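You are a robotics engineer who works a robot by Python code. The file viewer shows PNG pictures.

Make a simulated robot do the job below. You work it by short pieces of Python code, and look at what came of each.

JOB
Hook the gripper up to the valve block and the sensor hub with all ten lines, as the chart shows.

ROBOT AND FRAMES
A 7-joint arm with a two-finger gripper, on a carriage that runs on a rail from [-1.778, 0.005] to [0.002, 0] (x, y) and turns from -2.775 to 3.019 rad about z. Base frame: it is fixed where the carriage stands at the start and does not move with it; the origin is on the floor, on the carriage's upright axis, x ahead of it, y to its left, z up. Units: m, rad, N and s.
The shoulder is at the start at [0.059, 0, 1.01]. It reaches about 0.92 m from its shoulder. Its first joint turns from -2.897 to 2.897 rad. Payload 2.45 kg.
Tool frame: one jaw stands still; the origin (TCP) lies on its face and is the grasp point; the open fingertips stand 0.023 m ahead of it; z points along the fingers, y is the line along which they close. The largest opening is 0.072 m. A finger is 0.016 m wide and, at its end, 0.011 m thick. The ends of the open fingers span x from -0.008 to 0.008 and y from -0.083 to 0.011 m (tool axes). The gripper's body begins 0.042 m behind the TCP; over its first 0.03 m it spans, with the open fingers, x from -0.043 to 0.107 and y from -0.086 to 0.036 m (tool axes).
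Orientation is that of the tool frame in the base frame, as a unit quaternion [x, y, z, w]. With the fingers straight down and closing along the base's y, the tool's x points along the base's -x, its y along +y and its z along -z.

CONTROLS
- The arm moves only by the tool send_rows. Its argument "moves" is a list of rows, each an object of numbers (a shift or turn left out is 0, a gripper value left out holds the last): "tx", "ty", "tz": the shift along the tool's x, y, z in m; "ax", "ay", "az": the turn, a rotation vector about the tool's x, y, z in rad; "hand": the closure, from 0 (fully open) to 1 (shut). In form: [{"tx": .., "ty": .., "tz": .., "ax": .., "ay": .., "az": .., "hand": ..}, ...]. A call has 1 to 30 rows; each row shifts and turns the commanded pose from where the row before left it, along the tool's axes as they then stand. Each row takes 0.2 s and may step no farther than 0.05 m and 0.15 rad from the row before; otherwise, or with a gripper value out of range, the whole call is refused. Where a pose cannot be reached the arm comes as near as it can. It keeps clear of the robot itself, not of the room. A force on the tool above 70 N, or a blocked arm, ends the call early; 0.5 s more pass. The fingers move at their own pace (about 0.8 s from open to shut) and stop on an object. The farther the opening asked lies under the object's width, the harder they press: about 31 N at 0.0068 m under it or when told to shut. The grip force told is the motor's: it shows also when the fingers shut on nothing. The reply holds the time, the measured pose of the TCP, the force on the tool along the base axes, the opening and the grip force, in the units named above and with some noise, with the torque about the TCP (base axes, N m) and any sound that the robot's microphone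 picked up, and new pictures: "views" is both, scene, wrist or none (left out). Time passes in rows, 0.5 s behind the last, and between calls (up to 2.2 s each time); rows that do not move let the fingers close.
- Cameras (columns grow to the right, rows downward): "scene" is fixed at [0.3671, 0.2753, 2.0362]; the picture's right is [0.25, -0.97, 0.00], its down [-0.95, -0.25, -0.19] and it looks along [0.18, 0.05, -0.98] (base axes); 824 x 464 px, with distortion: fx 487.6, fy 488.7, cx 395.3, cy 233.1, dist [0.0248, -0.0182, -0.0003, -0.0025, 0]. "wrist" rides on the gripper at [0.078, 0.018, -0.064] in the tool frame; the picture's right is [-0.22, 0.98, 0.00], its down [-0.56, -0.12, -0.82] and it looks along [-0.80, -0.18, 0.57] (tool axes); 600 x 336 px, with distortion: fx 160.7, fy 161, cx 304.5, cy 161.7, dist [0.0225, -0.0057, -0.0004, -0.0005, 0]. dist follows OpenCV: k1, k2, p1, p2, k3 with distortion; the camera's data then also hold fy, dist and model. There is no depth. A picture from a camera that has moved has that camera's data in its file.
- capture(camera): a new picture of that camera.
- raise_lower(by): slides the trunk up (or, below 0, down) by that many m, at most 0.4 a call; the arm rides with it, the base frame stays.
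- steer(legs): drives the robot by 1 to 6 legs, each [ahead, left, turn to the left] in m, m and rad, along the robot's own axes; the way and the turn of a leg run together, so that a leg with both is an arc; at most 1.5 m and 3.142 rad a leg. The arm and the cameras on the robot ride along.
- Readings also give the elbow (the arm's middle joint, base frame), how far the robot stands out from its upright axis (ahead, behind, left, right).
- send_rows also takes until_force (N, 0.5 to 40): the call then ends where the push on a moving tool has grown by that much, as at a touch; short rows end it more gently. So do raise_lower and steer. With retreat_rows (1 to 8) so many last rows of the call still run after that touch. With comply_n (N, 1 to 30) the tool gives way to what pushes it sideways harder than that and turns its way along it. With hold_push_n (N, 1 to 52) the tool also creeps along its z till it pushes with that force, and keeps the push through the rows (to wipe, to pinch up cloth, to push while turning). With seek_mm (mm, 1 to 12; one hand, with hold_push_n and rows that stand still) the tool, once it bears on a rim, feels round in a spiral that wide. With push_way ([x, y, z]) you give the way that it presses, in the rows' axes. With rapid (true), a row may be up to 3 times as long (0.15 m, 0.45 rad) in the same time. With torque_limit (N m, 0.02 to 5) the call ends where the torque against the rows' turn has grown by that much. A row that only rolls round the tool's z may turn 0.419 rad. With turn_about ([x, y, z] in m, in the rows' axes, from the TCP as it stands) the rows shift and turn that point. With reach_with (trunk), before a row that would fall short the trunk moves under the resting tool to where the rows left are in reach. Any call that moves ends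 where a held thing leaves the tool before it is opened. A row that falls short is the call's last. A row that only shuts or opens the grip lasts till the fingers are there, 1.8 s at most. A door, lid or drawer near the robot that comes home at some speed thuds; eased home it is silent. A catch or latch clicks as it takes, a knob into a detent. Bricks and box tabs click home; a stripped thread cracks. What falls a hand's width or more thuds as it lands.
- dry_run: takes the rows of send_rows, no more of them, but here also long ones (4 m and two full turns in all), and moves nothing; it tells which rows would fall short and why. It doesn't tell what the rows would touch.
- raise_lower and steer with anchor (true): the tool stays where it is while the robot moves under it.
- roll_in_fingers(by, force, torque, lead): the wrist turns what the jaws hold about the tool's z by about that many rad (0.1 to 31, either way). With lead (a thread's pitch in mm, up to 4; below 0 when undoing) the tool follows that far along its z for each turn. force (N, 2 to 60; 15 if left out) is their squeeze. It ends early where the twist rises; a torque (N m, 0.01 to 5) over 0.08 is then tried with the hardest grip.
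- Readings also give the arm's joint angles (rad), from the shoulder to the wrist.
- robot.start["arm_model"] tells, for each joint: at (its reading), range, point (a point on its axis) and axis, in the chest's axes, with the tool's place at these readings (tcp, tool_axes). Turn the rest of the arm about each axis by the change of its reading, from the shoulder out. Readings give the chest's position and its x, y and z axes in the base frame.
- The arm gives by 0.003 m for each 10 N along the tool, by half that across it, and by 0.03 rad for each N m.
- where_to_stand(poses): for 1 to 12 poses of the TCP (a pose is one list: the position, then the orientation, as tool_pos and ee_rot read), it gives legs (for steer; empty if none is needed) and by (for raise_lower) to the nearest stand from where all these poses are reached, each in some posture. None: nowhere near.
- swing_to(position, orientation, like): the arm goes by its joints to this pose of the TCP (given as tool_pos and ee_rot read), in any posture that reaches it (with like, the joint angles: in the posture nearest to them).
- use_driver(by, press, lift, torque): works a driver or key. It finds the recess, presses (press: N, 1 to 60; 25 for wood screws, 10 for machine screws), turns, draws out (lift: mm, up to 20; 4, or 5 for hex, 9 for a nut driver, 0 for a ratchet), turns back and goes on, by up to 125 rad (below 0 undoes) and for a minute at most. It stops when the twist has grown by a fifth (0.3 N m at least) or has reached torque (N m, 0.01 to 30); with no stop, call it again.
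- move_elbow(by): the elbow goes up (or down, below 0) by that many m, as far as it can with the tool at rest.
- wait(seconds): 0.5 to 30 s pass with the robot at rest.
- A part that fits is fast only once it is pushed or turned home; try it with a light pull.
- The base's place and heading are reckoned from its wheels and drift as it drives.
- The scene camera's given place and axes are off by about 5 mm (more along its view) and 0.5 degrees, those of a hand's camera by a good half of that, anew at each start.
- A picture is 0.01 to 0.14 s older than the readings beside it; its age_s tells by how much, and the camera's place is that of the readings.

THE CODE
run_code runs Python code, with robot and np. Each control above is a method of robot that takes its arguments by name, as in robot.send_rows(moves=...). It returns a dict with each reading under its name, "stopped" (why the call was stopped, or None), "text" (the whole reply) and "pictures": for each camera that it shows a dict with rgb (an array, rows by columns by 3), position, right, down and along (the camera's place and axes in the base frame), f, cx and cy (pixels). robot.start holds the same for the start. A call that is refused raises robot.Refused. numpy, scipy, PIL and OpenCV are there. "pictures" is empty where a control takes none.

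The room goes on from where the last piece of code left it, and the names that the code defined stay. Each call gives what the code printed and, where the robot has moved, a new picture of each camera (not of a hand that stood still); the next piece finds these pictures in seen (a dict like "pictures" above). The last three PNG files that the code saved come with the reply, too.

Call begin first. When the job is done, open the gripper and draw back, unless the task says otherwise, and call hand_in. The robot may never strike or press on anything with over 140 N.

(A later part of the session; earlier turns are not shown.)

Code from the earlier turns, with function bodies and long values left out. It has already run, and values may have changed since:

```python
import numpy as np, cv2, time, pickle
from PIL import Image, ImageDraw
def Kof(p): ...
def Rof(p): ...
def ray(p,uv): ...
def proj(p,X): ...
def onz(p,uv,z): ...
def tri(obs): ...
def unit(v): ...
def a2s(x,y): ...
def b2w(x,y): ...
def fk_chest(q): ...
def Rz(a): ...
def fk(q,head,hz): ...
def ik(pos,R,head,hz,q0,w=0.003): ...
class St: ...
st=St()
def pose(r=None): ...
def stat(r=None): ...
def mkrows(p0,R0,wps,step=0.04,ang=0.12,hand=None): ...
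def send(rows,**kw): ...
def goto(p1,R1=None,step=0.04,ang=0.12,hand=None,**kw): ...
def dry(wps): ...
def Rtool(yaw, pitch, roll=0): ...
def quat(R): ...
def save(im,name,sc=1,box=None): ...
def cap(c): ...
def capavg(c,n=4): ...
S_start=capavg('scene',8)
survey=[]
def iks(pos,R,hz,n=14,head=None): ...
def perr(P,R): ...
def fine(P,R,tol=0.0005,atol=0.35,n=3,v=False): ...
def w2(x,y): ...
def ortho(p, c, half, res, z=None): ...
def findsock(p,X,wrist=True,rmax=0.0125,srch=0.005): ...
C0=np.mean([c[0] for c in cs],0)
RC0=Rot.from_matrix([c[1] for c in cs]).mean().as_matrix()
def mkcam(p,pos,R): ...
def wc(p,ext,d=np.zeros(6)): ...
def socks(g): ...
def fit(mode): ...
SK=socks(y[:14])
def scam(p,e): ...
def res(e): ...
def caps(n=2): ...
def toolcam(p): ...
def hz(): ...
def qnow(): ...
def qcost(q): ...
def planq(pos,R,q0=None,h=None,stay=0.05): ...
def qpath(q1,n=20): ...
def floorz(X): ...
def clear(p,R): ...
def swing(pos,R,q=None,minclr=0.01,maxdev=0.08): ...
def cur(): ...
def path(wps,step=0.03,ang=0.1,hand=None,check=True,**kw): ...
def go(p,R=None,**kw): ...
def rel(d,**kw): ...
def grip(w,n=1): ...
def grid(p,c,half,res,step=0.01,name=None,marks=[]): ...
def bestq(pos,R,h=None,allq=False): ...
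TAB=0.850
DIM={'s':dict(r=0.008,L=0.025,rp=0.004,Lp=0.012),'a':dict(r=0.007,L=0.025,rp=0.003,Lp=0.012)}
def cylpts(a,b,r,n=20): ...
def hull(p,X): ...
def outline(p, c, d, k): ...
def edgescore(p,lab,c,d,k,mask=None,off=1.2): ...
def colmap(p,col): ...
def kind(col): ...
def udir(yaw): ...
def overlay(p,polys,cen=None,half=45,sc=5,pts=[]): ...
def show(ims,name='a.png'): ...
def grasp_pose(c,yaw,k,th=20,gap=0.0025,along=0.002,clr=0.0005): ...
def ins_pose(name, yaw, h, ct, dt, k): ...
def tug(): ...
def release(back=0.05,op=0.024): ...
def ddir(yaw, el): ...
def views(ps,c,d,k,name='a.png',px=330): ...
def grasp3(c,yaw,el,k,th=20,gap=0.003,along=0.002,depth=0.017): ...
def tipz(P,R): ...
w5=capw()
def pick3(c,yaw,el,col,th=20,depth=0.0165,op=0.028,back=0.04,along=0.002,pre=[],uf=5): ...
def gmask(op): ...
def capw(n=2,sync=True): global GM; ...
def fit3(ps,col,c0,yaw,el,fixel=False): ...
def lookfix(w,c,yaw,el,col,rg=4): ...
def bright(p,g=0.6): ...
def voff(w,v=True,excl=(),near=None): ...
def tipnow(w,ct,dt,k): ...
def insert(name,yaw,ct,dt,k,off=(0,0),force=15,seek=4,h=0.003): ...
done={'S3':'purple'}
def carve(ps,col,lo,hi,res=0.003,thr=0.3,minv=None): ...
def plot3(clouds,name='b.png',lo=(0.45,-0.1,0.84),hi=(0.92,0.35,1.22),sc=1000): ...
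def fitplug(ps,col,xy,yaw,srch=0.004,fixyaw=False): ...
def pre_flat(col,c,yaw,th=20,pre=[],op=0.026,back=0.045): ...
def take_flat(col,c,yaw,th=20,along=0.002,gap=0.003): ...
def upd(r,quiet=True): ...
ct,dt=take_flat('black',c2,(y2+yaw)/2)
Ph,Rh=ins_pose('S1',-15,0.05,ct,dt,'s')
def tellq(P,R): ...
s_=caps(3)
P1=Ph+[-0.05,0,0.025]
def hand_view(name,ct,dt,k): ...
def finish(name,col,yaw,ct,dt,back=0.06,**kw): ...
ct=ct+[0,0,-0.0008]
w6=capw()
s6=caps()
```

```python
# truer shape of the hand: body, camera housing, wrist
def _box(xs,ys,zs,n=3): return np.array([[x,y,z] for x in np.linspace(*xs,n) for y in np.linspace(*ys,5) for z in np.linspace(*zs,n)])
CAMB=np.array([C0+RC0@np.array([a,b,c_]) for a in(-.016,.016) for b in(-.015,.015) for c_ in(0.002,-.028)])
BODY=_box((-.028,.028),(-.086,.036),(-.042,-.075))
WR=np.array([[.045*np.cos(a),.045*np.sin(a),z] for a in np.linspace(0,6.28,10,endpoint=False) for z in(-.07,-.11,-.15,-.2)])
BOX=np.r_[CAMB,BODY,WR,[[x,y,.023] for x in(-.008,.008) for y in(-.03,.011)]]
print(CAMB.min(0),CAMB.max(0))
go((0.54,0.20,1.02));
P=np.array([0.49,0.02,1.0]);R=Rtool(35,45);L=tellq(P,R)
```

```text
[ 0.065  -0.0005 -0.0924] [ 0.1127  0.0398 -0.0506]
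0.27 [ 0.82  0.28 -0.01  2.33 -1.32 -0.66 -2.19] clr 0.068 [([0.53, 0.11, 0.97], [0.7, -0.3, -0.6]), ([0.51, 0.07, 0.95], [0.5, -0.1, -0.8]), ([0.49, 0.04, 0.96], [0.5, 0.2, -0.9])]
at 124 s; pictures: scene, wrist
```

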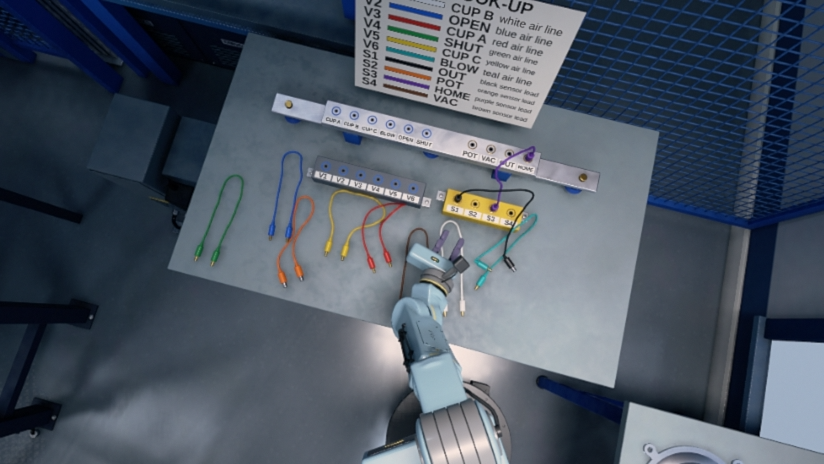

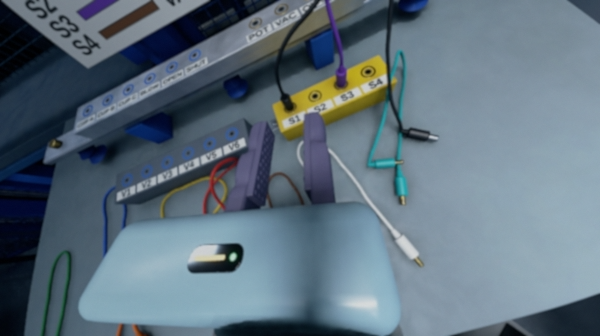

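```python
w7=capw()
swing(P,R,L[0][1]);w8=capw()
go((0.525,0.005,0.93),Rtool(48,50));w9=capw();s7=caps();stat()
c,yaw,el,sc_=fit3([w6,w8,w9,s6],'black',(0.565,0.049,0.858),48,0);print(c,yaw,el,sc_)
views([w6,w8,w9,s6],c,ddir(yaw,el),'s')
G=carve([w7,w8,s6],'black',(0.52,-0.02,0.865),(0.76,0.23,1.15),thr=0.45);plot3({'black':G})
```

```text
t 129.0 p [0.5255 0.006  0.9266] z [ 0.427  0.478 -0.767] x [0.515 0.569 0.641] F [0.0, 0.1, -0.3] M [0.02, 0.01, -0.01] op 0.0243 0.0 q [0.829, 0.531, -0.031, 2.162, -1.508, -0.742, -2.217]
[0.5655 0.0491 0.8554] 48.48354550441666 -4.866717398371986 0.5032213821265031
at 129 s; pictures: scene, wrist, a.png, b.png
```

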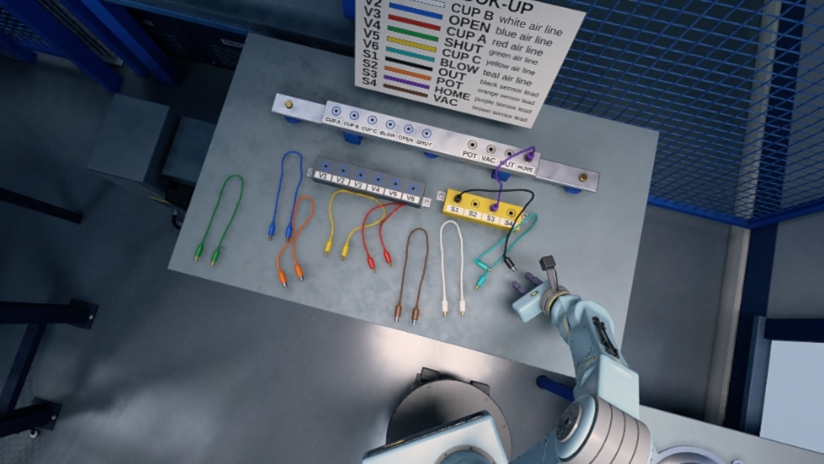

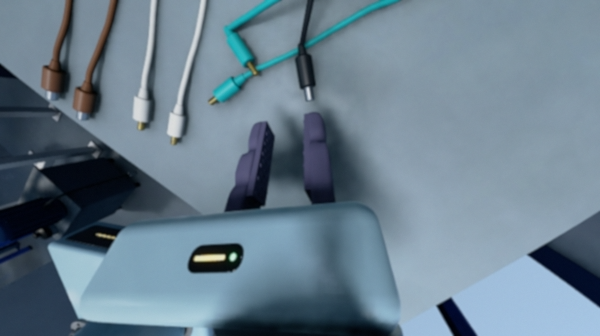

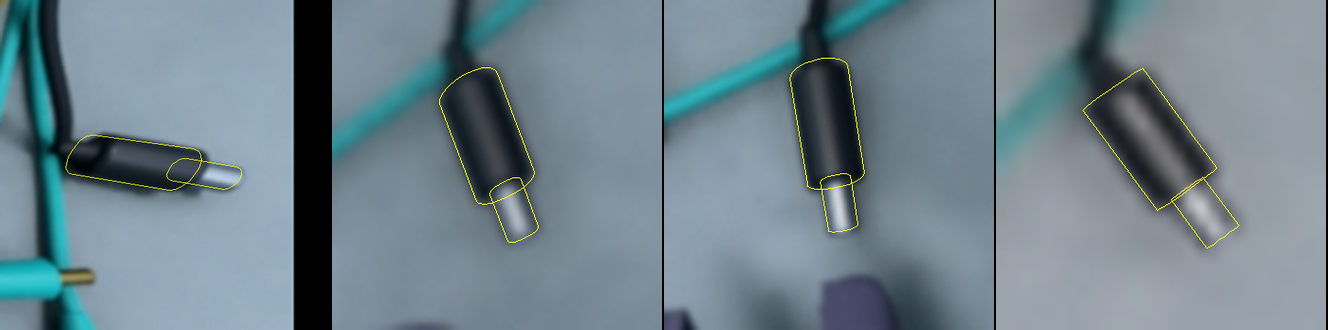

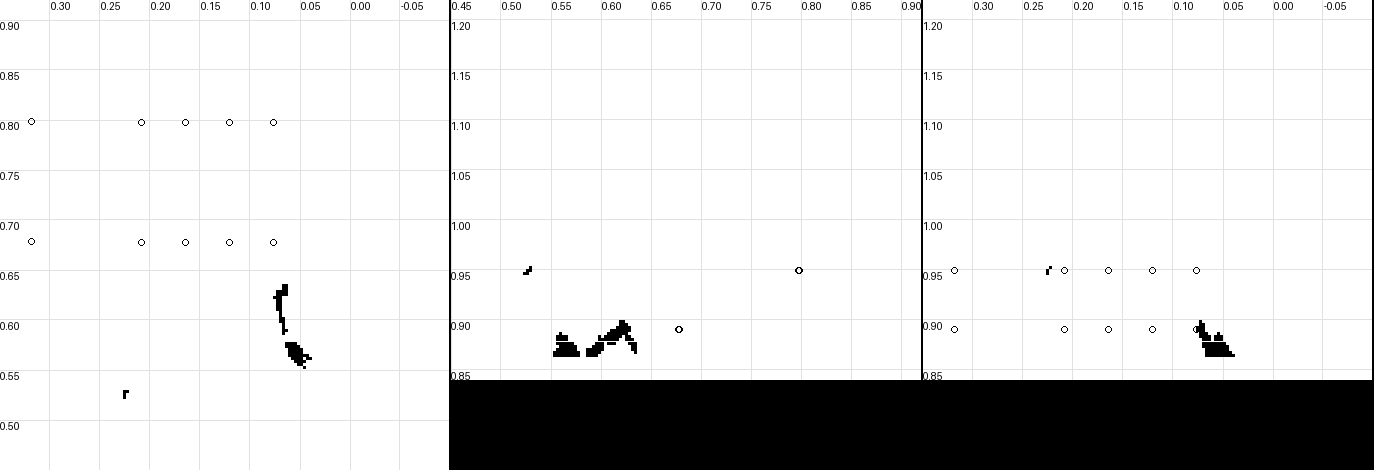

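```python
def grasp_pose(c,yaw,k,th=20,gap=0.0025,along=0.002,clr=0.0005):
    R=Rtool(yaw,90+th);t=np.radians(th);low=0.023*np.cos(t)+0.008*abs(np.sin(t));r=DIM[k]['r']
    h=low+clr
    P=np.array([c[0],c[1],TAB+h])+udir(yaw)*((h-r)*np.tan(t)+along)+R[:,1]*(r+gap)
    return P,R
def grab_flat(col,c,yaw,th,along=0.0,gap=0.003,op=0.026,pre=[],clr=0.0012):
    k=kind(col);Pg,Rg=grasp_pose(c,yaw,k,th,gap=gap,along=along,clr=clr)
    path(pre+[(Pg-Rg[:,2]*0.035,Rg)],hand=1-op/0.072);capw()
    go(Pg,Rg,step=0.01,until_force=5);capw()
    Pc,_=grasp_pose(c,yaw,k,th,gap=0.0003,along=along,clr=clr);go(Pc,Rg);grip(0);print('  op',st.last['opening'])
    return Rg.T@(c-Pc),Rg.T@ddir(yaw,0)
def lay(col,c,yaw,th,via=[],lift=0.01,along=0.0,op=0.026,back=0.04):
    k=kind(col);P,R=grasp_pose(c,yaw,k,th,gap=0,along=along,clr=0.0015)
    p,_=cur();path([p+[0,0,lift]]+via+[(P+[0,0,lift],R)],step=0.015);capw()
    go(P,R,step=0.005,until_force=4);release(back,op)
c[2]=0.8575
grab_flat('black',c,yaw,-20)
lay('black',np.array([0.505,0.015,0.8575]),12,-20);stat()
w=capw();c,yaw,sc_=fitplug([w],'black',(0.505,0.015),12);print(c,yaw,sc_);views([w],c,ddir(yaw,0),'s')
```

```text
op 0.0145
  STOP: stopped in row 3: the force on the tool changed by as much as was asked; th
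t 140.4 p [0.4876 0.0009 0.9121] z [ 0.343  0.069 -0.937] x [0.917 0.194 0.35 ] F [-0.1, 0.6, 0.4] M [-0.01, -0.01, -0.01] op 0.0255 0.0 q [0.443, 0.457, -0.305, 2.265, -1.857, -0.304, -1.41]
[0.5092 0.0118 0.8575] 22.63738930069188 0.030327665361983235
at 140 s; pictures: scene, wrist, a.png
```

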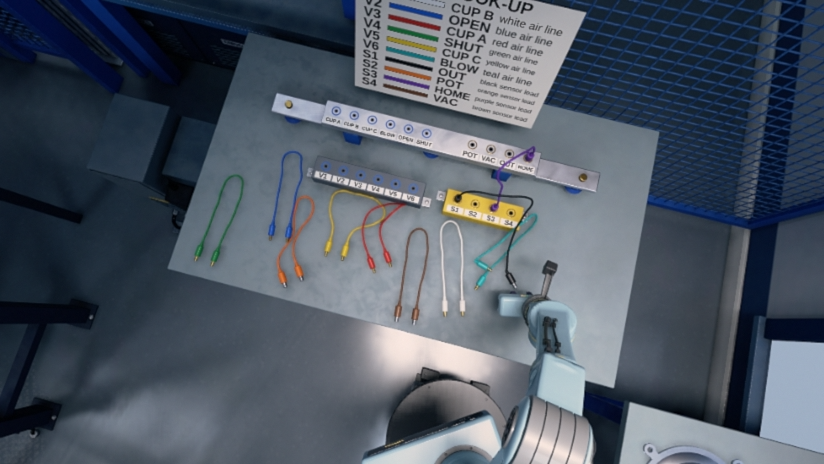

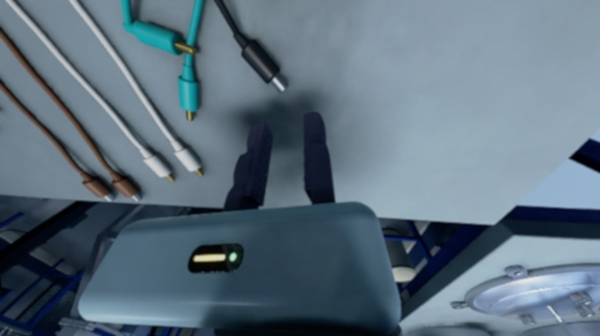

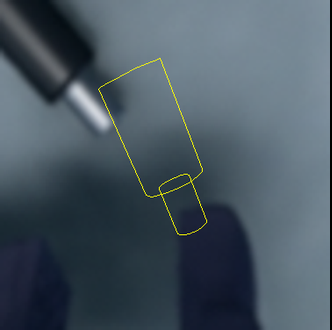

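```python
def guess(p,uc,ut,col,z=None):
    z=z or TAB+DIM[kind(col)]['r'];a=onz(p,uc,z);b=onz(p,ut,z);return a,np.degrees(np.arctan2(*(a-b)[[1,0]]))
def hard(X):
    # height of solid things under the points
    X=np.atleast_2d(X);f=np.full(len(X),0.85)
    f[(X[:,0]>0.642)&(X[:,0]<0.703)&(((X[:,1]>0.045)&(X[:,1]<0.24))|((X[:,1]>0.288)&(X[:,1]<0.57)))]=0.89
    f[(X[:,0]>0.762)&(X[:,0]<0.825)&(X[:,1]>-0.09)&(X[:,1]<0.70)]=0.95
    for n in done: f[np.linalg.norm(X[:,:2]-SK[n][:2],axis=1)<0.016]=SK[n][2]+0.036
    return f
CAMD=np.array([C0+RC0@np.array([a,b,c_]) for a in np.linspace(-.016,.016,4) for b in np.linspace(-.015,.015,4) for c_ in np.linspace(0.002,-.028,4)])
BODD=np.array([[x,y,z] for x in np.linspace(-.028,.028,5) for y in np.linspace(-.086,.036,10) for z in(-.042,-.06,-.075)])
WRD=np.array([[.045*np.cos(a),.045*np.sin(a),z] for a in np.linspace(0,6.28,20,endpoint=False) for z in np.arange(-.075,-.22,-.012)])
def room(P,R):
    o={}
    for n,B in [('cam',CAMD),('body',BODD),('wrist',WRD)]:
        X=B@R.T+P;d=X[:,2]-hard(X);i=d.argmin();o[n]=(round(float(d[i]),3),X[i].round(3).tolist())
    return o
c,yaw=guess(w,(259,60),(283,88),'black');c,yaw,sc_=fitplug([w],'black',c,yaw);print(c,yaw,sc_);views([w],c,ddir(yaw,0),'s')
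for th in (20,15,10): print(th,room(*grasp_pose(c,yaw,'s',th)))
for th in (20,15,10):
    t=np.radians(th);print(th,room(*ins_pose('OUT',-10,-0.013,np.array([-0.002,-0.0072,0.018]),np.array([-np.cos(t),0,np.sin(t)]),'s')))
```

```text
[0.5288 0.0376 0.8575] 42.022700706982306 0.552929462119937
20 {'cam': (0.007, [0.643, 0.078, 0.897]), 'body': (0.055, [0.514, 0.127, 0.905]), 'wrist': (0.08, [0.592, 0.081, 0.93])}
15 {'cam': (0.019, [0.643, 0.09, 0.909]), 'body': (0.058, [0.511, 0.124, 0.908]), 'wrist': (0.086, [0.587, 0.077, 0.936])}
10 {'cam': (0.029, [0.644, 0.077, 0.919]), 'body': (0.061, [0.508, 0.121, 0.911]), 'wrist': (0.091, [0.582, 0.072, 0.941])}
20 {'cam': (0.12, [0.763, 0.116, 1.07]), 'body': (0.06, [0.766, 0.206, 1.01]), 'wrist': (0.031, [0.685, 0.133, 0.957])}
15 {'cam': (0.2, [0.719, 0.095, 1.05]), 'body': (0.07, [0.702, 0.134, 0.96]), 'wrist': (0.021, [0.686, 0.132, 0.947])}
10 {'cam': (0.18, [0.699, 0.094, 1.07]), 'body': (0.062, [0.703, 0.134, 0.952]), 'wrist': (0.011, [0.687, 0.132, 0.937])}
at 140 s; pictures: a.png
```

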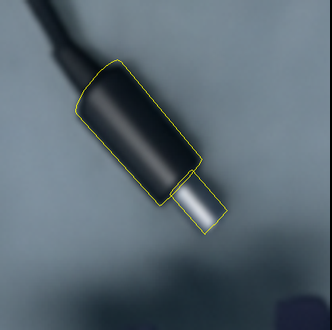

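```python
def near_flat(col,c,yaw,th=20,along=0.002,gap=0.003):
    k=kind(col);Pg,Rg=grasp_pose(c,yaw,k,th,gap=gap,along=along)
    go(Pg-Rg[:,2]*0.012,Rg,step=0.01,until_force=5)
    assert not st.last.get('stopped')
    w=capw();c2,y2,s=fitplug([w],col,c[:2],yaw,srch=0.002);print('  near fit',((c2-c)*1e3).round(1),round(y2-yaw,1),round(s,2))
    return w,c2,y2
def shut_flat(col,c,yaw,th=20,along=0.002,gap=0.003,lift=0.04):
    k=kind(col);Pg,Rg=grasp_pose(c,yaw,k,th,gap=gap,along=along)
    go(Pg+[0,0,0.003],Rg,step=0.005,until_force=5);assert not st.last.get('stopped')
    r=go(Pg-[0,0,0.004],Rg,step=0.001,until_force=3);w=capw()
    print('  touch dz',round((w['tp'][2]-Pg[2]+0.0005)*1e3,1))
    assert abs(w['tp'][2]-Pg[2])<0.0025
    Pc,_=grasp_pose(c,yaw,k,th,gap=0.0003,along=along);Pc[2]=w['tp'][2]+0.0005
    go(Pc,Rg);grip(0);op=st.last['opening']
    Pc[2]=Pg[2];ct=Rg.T@(c-Pc)+[0,0,-0.0005];ct[1]=-op/2;dt=Rg.T@ddir(yaw,0)
    rel([0,0,lift]);w=capw();print('  op',op,st.last['opening'],'ct',ct)
    return ct,dt,views([toolcam(bright(w))],ct,dt,k,None)
rel([0,0,0.04])
w,c2,y2=pre_flat('black',c,yaw,th=17);ims=views([bright(w)],c2,ddir(y2,0),'s',None)
w,c3,y3=near_flat('black',c2,y2,th=17);ims+=views([bright(w)],c2,ddir(y2,0),'s',None);show(ims);stat()
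```

```text
wrist fit [ 0.9 -0.2  0. ] -2.2 0.48
  near fit [-1.1 -0.1  0. ] 2.0 0.39
t 144.9 p [0.546  0.0372 0.8889] z [-0.222 -0.182 -0.958] x [ 0.734  0.615 -0.287] F [0.2, -0.3, 0.2] M [0.0, 0.02, 0.01] op 0.0255 0.0 q [0.079, 0.84, -0.656, 1.709, -2.492, -1.141, -0.648]
at 145 s; pictures: scene, wrist, a.png
```

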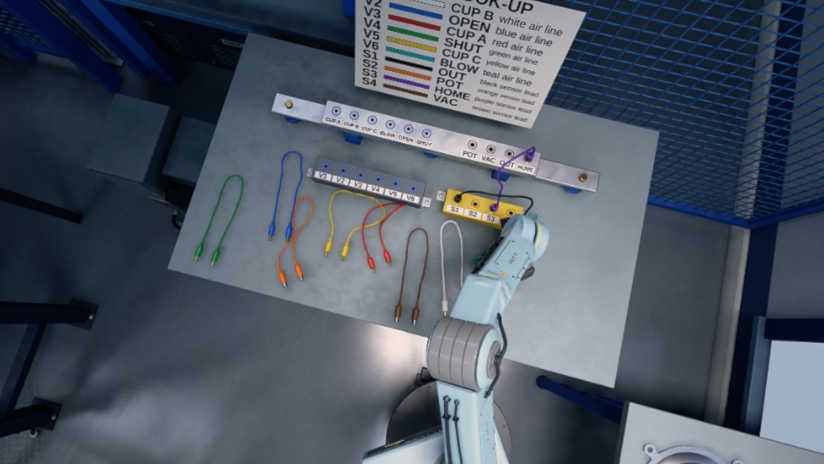

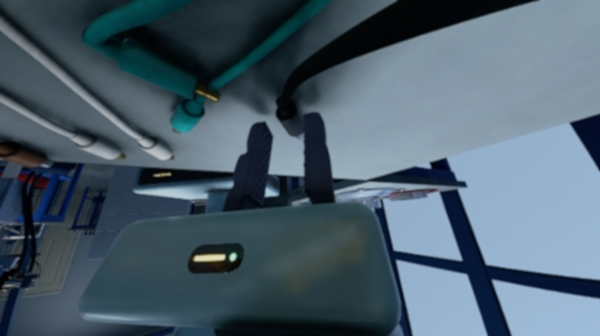

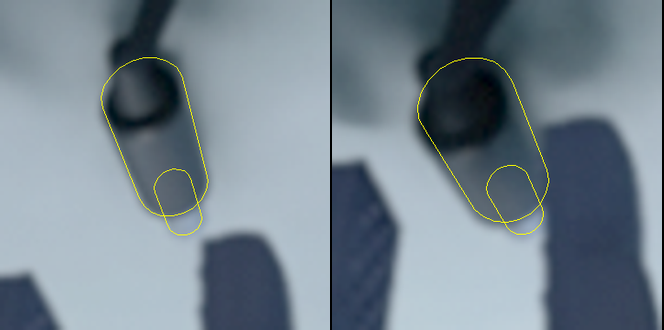

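```python
ct,dt,ims=shut_flat('black',c3,y3,th=17)
path([((0.54,0.04,1.0),Rtool(40,90)),((0.58,0.08,1.10),Rtool(30,45)),((0.64,0.12,1.17),Rtool(15,17))]);stat()
w=capw();ims+=views([toolcam(bright(w))],ct,dt,'s',None);show(ims)
```

```text
STOP: stopped in row 4: the force on the tool changed by as much as was asked; th
  touch dz 0.9
  op 0.0145 0.0145 ct [-0.0019 -0.0073  0.0182]
t 153.9 p [0.6387 0.1185 1.1717] z [ 0.925  0.251 -0.287] x [0.277 0.075 0.958] F [-0.1, 0.7, -0.2] M [-0.03, 0.03, -0.01] op 0.0145 30.6 q [0.089, 0.293, -0.473, 1.96, -0.487, -0.534, -2.372]
at 154 s; pictures: scene, wrist, a.png
```

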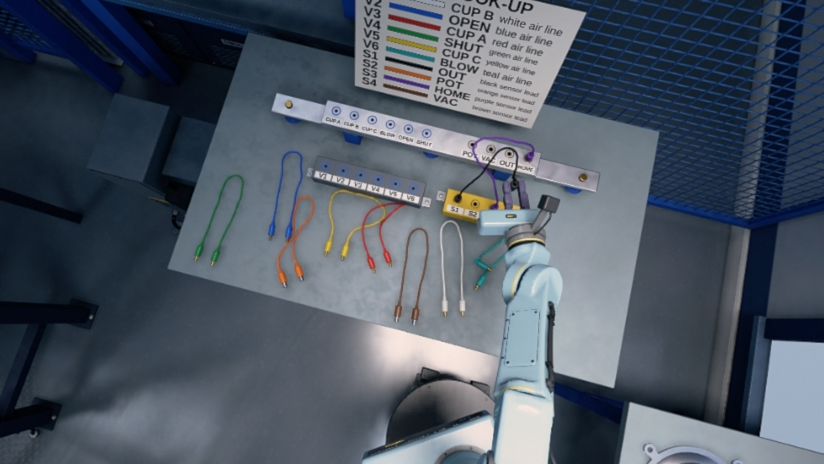

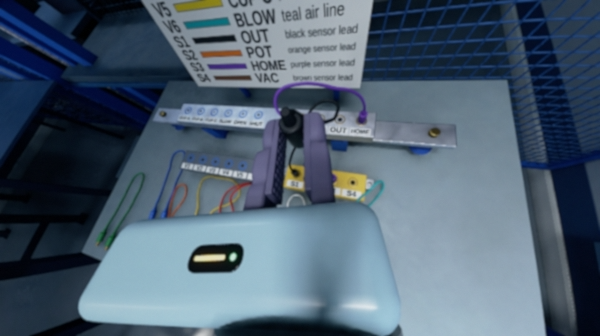

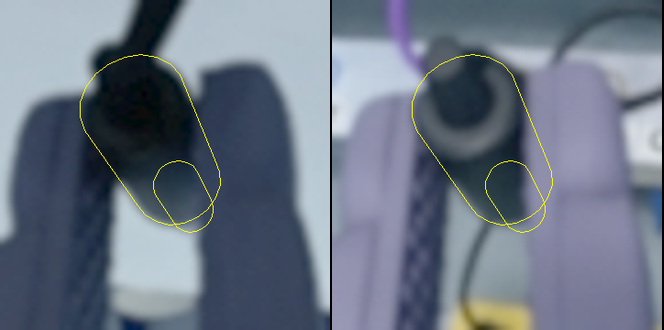

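```python
def crop(p,box,sc): return np.array(Image.fromarray(p['rgb']).crop(box).resize((int((box[2]-box[0])*sc),int((box[3]-box[1])*sc)),Image.BICUBIC))
s_=caps();w=capw()
go((0.65,0.17,1.19),Rtool(5,17));s2=caps();w2b=capw()
show([crop(s_,(430,110,570,240),4),crop(s2,(430,110,570,240),4),crop(w2b,(230,50,430,200),3.4)])
```

```text
at 155 s; pictures: scene, wrist, a.png
```

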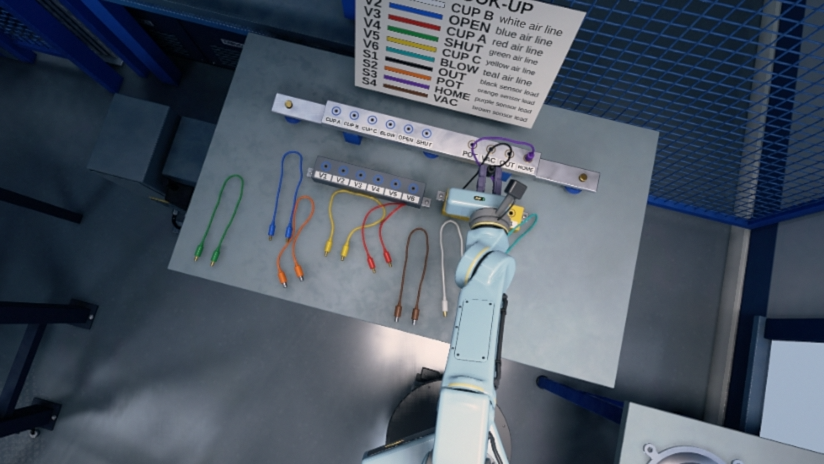

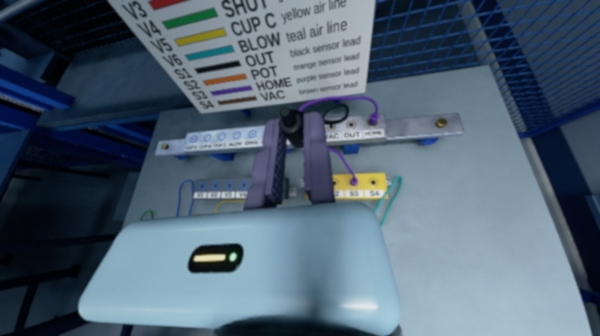

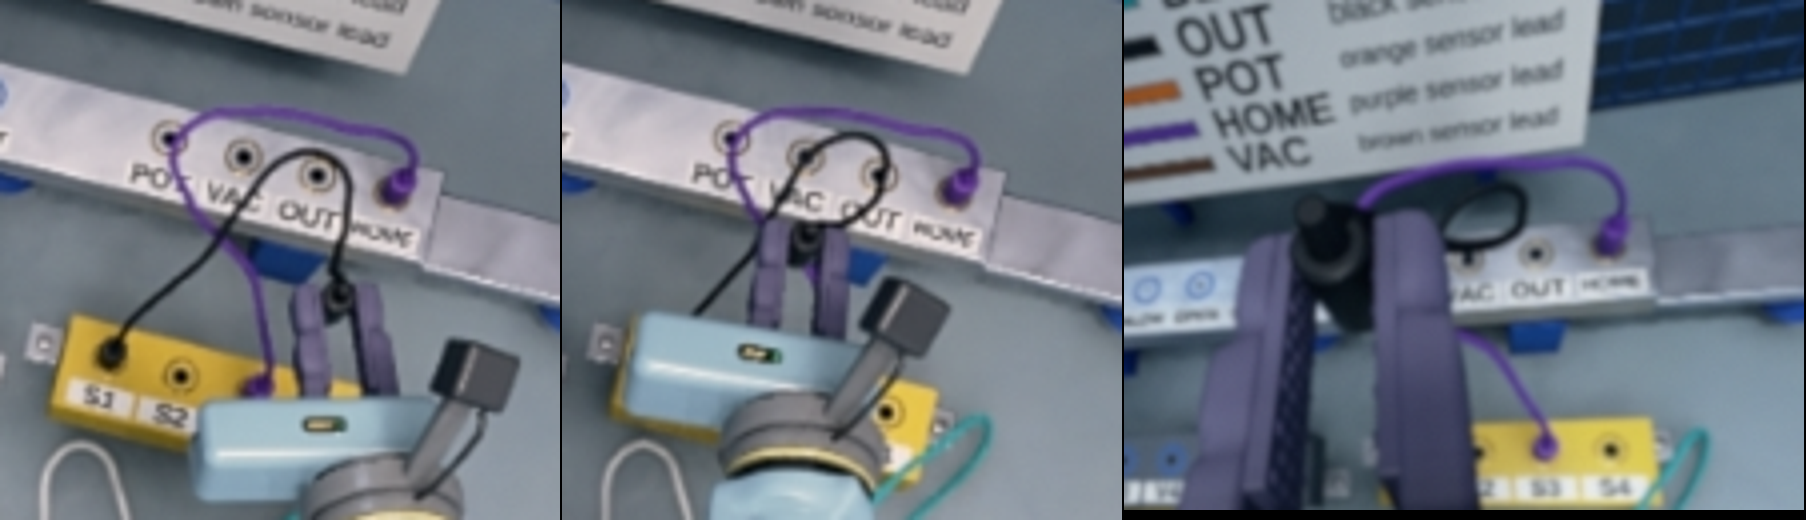

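```python
path([((0.60,0.10,1.10),Rtool(15,17)),((0.59,0.07,0.99),Rtool(20,17))]);stat()
s2=caps();w=capw();show([crop(s2,(430,110,570,270),4),crop(w,(150,0,450,200),3.2)])
```

```text
t 157.3 p [0.5899 0.0711 0.9849] z [ 0.898  0.332 -0.289] x [0.27  0.104 0.957] F [-0.4, -0.9, 0.2] M [0.02, -0.01, 0.02] op 0.0145 31.5 q [0.22, 0.614, -0.513, 2.29, -0.155, -1.349, -2.346]
at 157 s; pictures: scene, wrist, a.png
```

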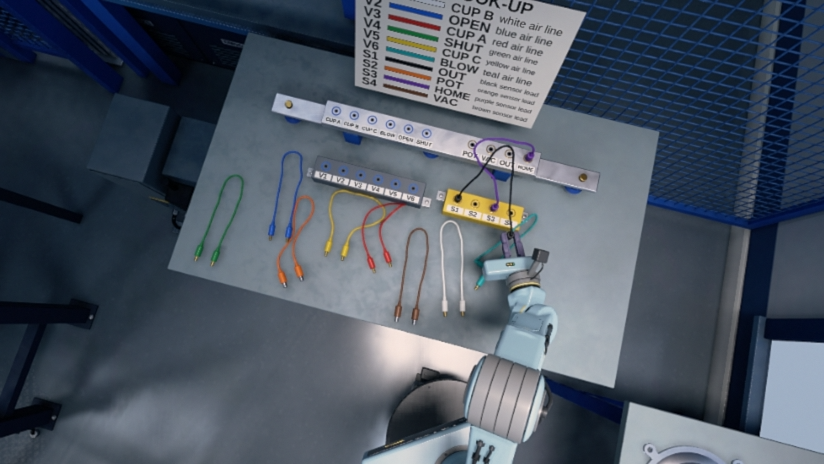

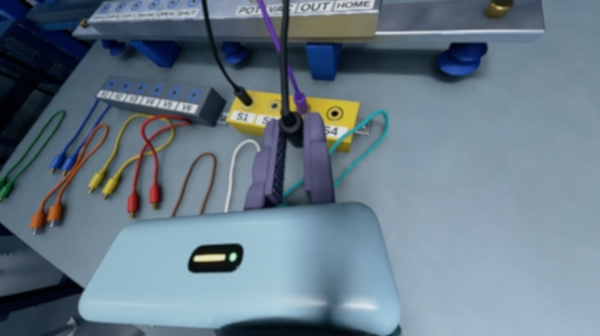

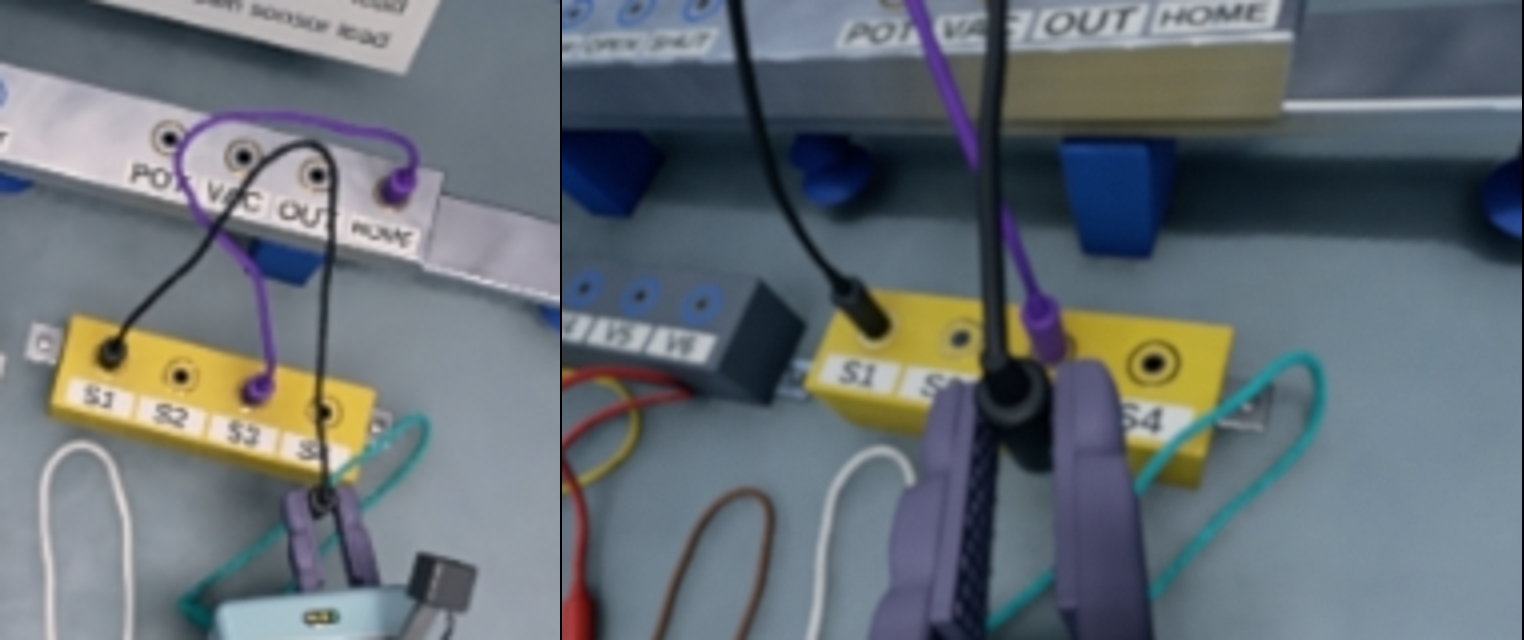

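```python
Ph,Rh=ins_pose('OUT',20,0.025,ct,dt,'s');print(Ph,room(*ins_pose('OUT',20,-0.013,ct,dt,'s')))
path([((0.66,0.05,1.0),Rh),((0.73,0.07,1.02),Rh),(Ph+[-0.02,0,0.005],Rh)],step=0.015,until_force=6);stat()
s2=caps();w=capw();show([crop(s2,(430,100,570,260),4),crop(w,(150,0,450,200),3.2)])
```

```text
[0.7843 0.1075 1.0067] {'cam': (0.109, [0.764, 0.065, 1.059]), 'body': (0.044, [0.763, 0.061, 0.994]), 'wrist': (0.043, [0.686, 0.111, 0.969])}
t 165.7 p [0.7685 0.1071 1.015 ] z [ 0.9    0.32  -0.296] x [0.278 0.102 0.955] F [-0.3, -1.1, -0.1] M [0.01, 0.0, -0.05] op 0.0145 30.7 q [0.208, 0.82, -0.531, 1.634, -0.429, -0.883, -2.11]
at 166 s; pictures: scene, wrist, a.png
```

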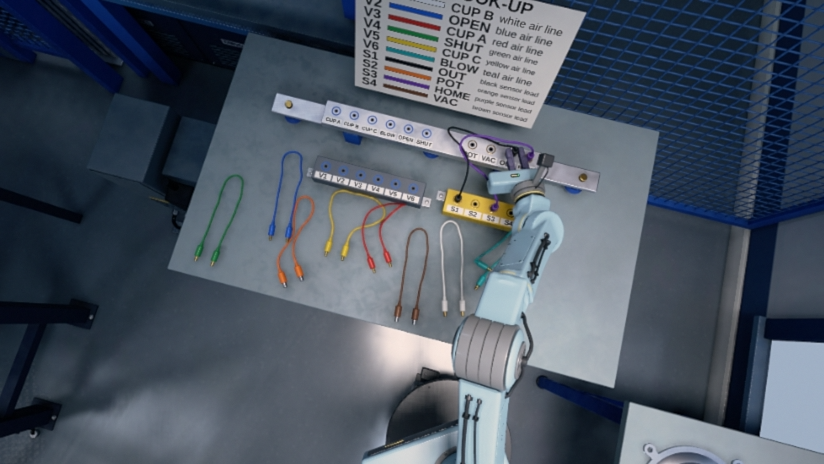

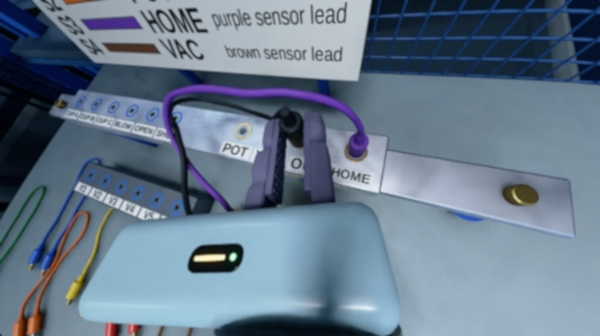

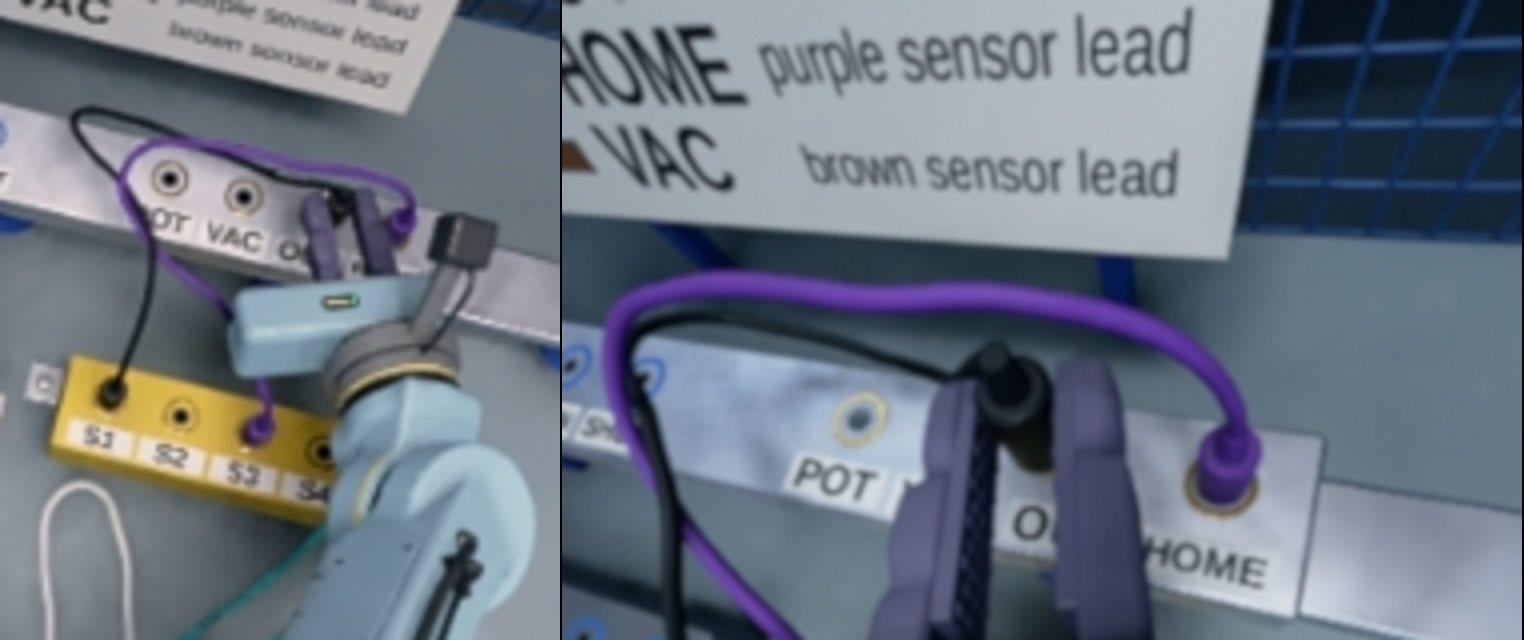

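```python
go(Ph+[0,0,-0.008],Rh,step=0.01,until_force=5)
w=capw();ims=views([toolcam(bright(w))],ct,dt,'s',None)
finish('OUT','black',20,ct,dt,back=0.05)
s2=caps();w=capw();show(ims+[crop(w,(150,20,450,200),2.5)])
```

```text
seen: [('POT', [0.3, -0.5])]
  STOP: stopped in row 5: it sank and bears again, or is held from two sides; the c
  >> heard: snap
   ['wrist_force: [-1.4, -1.1, 3.1]', 'mean force: [0.31, -0.83, 6.75]', 'grip_force: 31.1', 'the tool went since the first touch: [0.0001, -0.0011, -0.0118]']
  pin from [-2.7  0.8  3.8] to [  0.1  -0.2 -11.3] lean 3.1
  STOP: stopped in row 6: the force on the tool changed by as much as was asked; th
  tug: rose 0.1 F [-0.4, 0.1, -1.0] held
  DONE OUT black
t 176.0 p [0.7385 0.0886 0.9801] z [ 0.913  0.326 -0.244] x [0.235 0.066 0.97 ] F [0.2, 0.0, 0.2] M [0.01, -0.02, 0.02] op 0.0235 0.0 q [0.236, 0.845, -0.515, 1.777, -0.23, -1.105, -2.187]
at 176 s; pictures: scene, wrist, a.png
```

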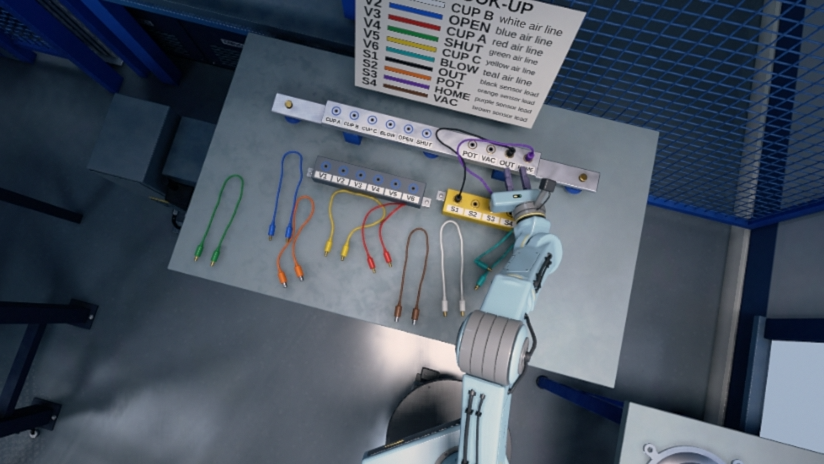

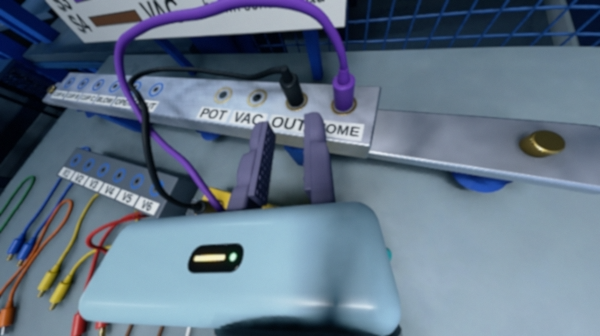

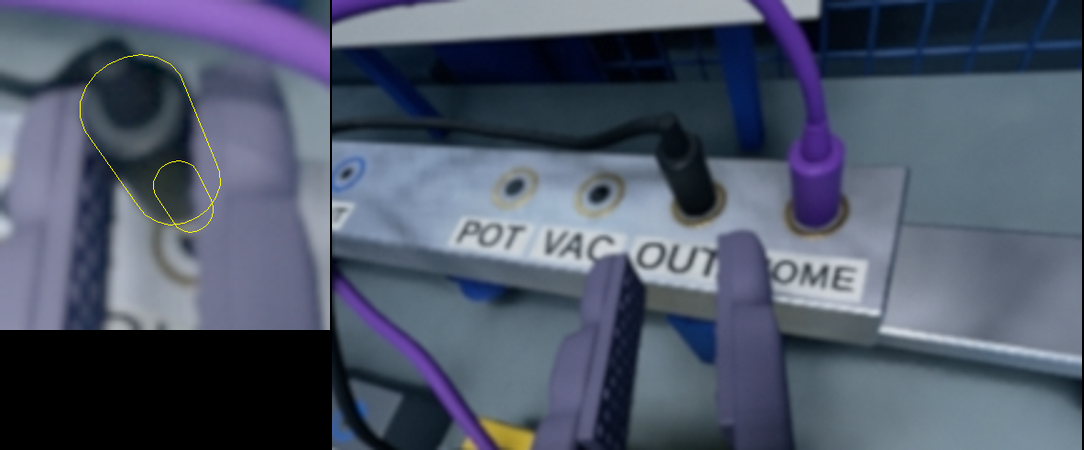

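```python
def relevel():
    capw()
p,R=cur();path([p-R[:,2]*0.10+[0,0,0.01],((0.56,0.10,1.08),Rtool(25,25))]);
P=np.array([0.46,0.31,0.98]);R=Rtool(35,60);L=tellq(P,R)
swing(P,R,L[0][1]);capw()
go((0.455,0.315,0.925),Rtool(35,55));w=capw();s_=caps();stat()
grid(w,(0.49,0.355,0.857),0.045,0.00015,0.01,'a.png')
```

```text
0.18 [-0.18  0.37 -0.2   2.14 -2.45 -0.16 -0.6 ] clr 0.105 [([0.53, 0.17, 1.03], [0.6, 0.5, -0.7]), ([0.49, 0.22, 1.0], [0.4, 0.4, -0.8]), ([0.47, 0.26, 0.98], [0.4, 0.3, -0.9])]
0.2 [ 0.22  0.38  0.29  2.14 -0.77  0.17 -2.5 ] clr 0.106 [([0.56, 0.16, 1.04], [0.7, 0.4, -0.6]), ([0.54, 0.21, 1.01], [0.6, 0.4, -0.7]), ([0.5, 0.26, 0.99], [0.5, 0.3, -0.8])]
t 182.6 p [0.4564 0.3138 0.9243] z [ 0.475  0.332 -0.815] x [0.67  0.463 0.58 ] F [0.0, -0.9, -0.3] M [0.02, 0.03, 0.0] op 0.0235 0.1 q [0.279, 0.51, 0.384, 2.239, -2.531, 0.3, -0.829]
at 183 s; pictures: scene, wrist, a.png
```

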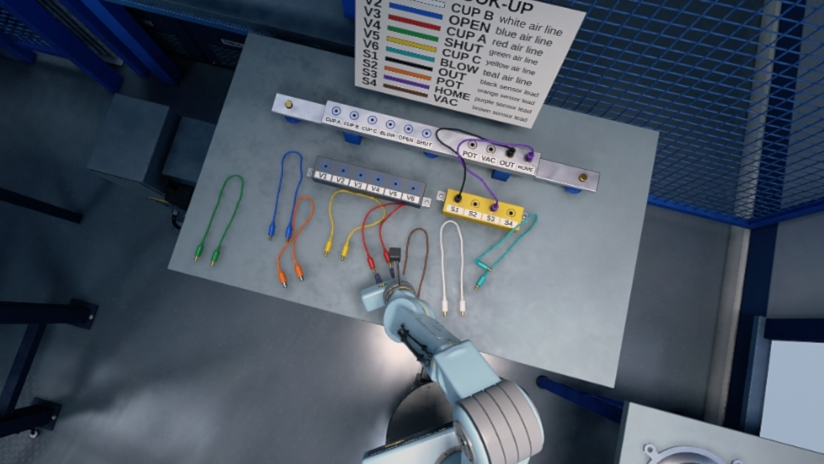

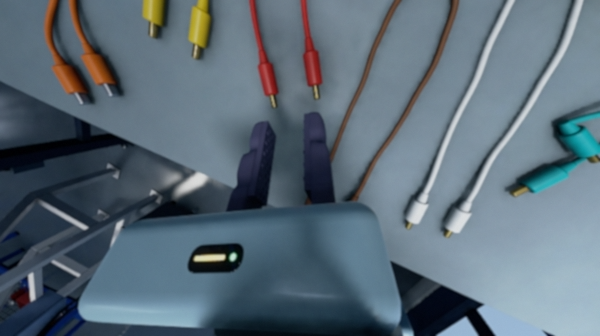

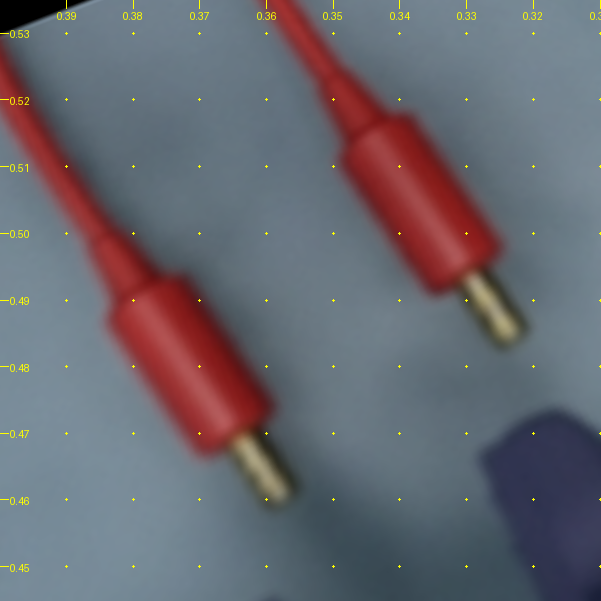

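```python
DIM['a'].update(r=0.0069,L=0.0245)
def clear(p,R):
    X=np.r_[CAMD[::3],BODD[::4],WRD[::7],[[x,y,.023] for x in(-.008,.008) for y in(-.03,.011)]]@R.T+p
    f=np.maximum(hard(X),0.85);f[(X[:,0]>0.85+np.maximum(0,X[:,2]-0.97)*0.33)&(X[:,1]>0.06)&(X[:,1]<0.53)]=1.3
    return (X[:,2]-f).min()
def to(P,R,fam=None,minclr=0.025,maxdev=0.09):
    P=np.array(P,float);L=bestq(P,R,allq=True)
    if fam=='neg': L=[l for l in L if l[1][5]<0 and l[1][4]<-1.5] or L
    if fam=='pos': L=[l for l in L if l[1][5]>0 and l[1][4]<-1.0] or L
    r=swing(P,R,L[0][1],minclr=minclr,maxdev=maxdev);capw(1);return r
c,yaw,sc_=fitplug([w],'red',(0.480,0.371),33);print(c,yaw,sc_);ims=views([w],c,ddir(yaw,0),'a',None)
Pg,Rg=grasp_pose(c,yaw,'a');print(room(Pg,Rg),bestq(Pg,Rg,allq=True))
rel([0,0,0.05]);to(Pg-Rg[:,2]*0.09,Rg,'neg')
w,c2,y2=pre_flat('red',c,yaw);ims+=views([bright(w)],c2,ddir(y2,0),'a',None)
w,c3,y3=near_flat('red',c2,y2);ims+=views([bright(w)],c3,ddir(y3,0),'a',None);show(ims);stat()
```

```text
[0.4802 0.3715 0.8569] 34.4164002959715 0.5212635312229394
{'cam': (0.042, [0.577, 0.423, 0.892]), 'body': (0.055, [0.478, 0.462, 0.905]), 'wrist': (0.08, [0.549, 0.407, 0.93])} [(0.17246686798892055, array([-0.2411,  0.9387, -0.3063,  1.3576, -2.4623, -1.4687,  0.2811]))]
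  wrist fit [0.2 0.2 0. ] 0.3 0.41
  near fit [-2.6 -1.4  0. ] 0.9 0.39
t 189.9 p [0.4979 0.3737 0.888 ] z [-0.282 -0.193 -0.94 ] x [ 0.772  0.536 -0.342] F [-0.3, 0.3, -0.4] M [-0.02, 0.02, 0.01] op 0.0261 0.1 q [-0.194, 0.925, -0.223, 1.319, -2.517, -1.508, 0.347]
at 190 s; pictures: scene, wrist, a.png
```

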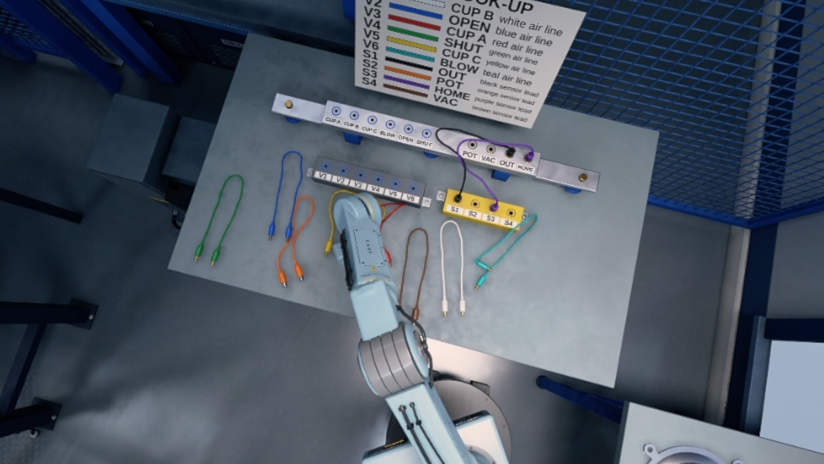

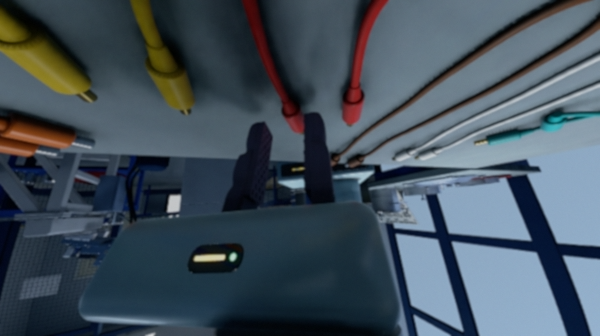

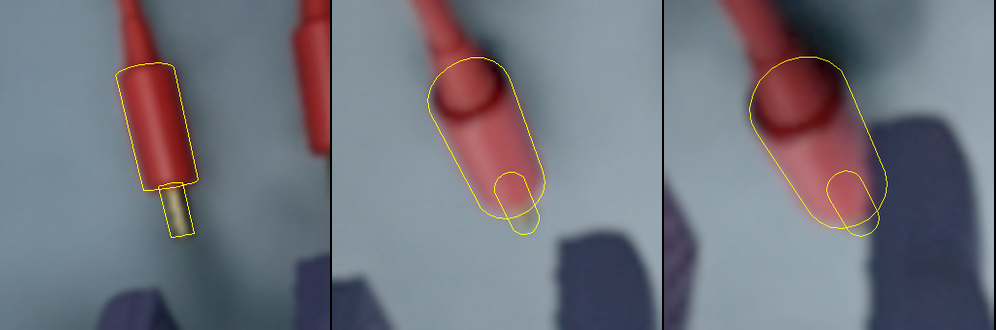

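```python
DIM['a'].update(r=0.0066)
ct,dt,ims=shut_flat('red',c2,y2)
p,R=cur();path([(p+[0.01,0.02,0.04],Rtool(25,95))]);
Ph,Rh=ins_pose('V3',0,0.03,ct,dt,'a');P1=Ph+[-0.05,0,0.035];L=tellq(P1,Rh)
to(P1,Rh,'pos');go(Ph,Rh);stat()
w=capw();ims+=views([toolcam(bright(w))],ct,dt,'a',None);show(ims)
```

```text
STOP: stopped in row 5: the force on the tool changed by as much as was asked; th
  touch dz 1.2
  op 0.0125 0.0125 ct [-0.002  -0.0063  0.0193]
0.01 [-0.25  0.81 -0.01  1.59 -2.16  0.94 -0.99] clr 0.066 [([0.53, 0.47, 0.94], [0.2, 0.3, -0.9]), ([0.57, 0.51, 0.96], [0.5, 0.5, -0.7]), ([0.61, 0.5, 0.98], [0.8, 0.3, -0.5])]
0.72 [-0.88  1.19 -1.2   1.59 -0.16  0.01 -1.81] clr 0.035 [([0.52, 0.47, 0.92], [0.1, 0.4, -0.9]), ([0.57, 0.51, 0.92], [0.4, 0.5, -0.8]), ([0.62, 0.48, 0.95], [0.8, 0.3, -0.5])]
Traceback (most recent call last):
  File "code49", line 6, in <module>
    to(P1,Rh,'pos');go(Ph,Rh);stat()
    ~~^^^^^^^^^^^^^
  File "code48", line 11, in to
    r=swing(P,R,L[0][1],minclr=minclr,maxdev=maxdev);capw(1);return r
Refused: it found no way there; nothing moved
at 196 s; pictures: scene, wrist
```

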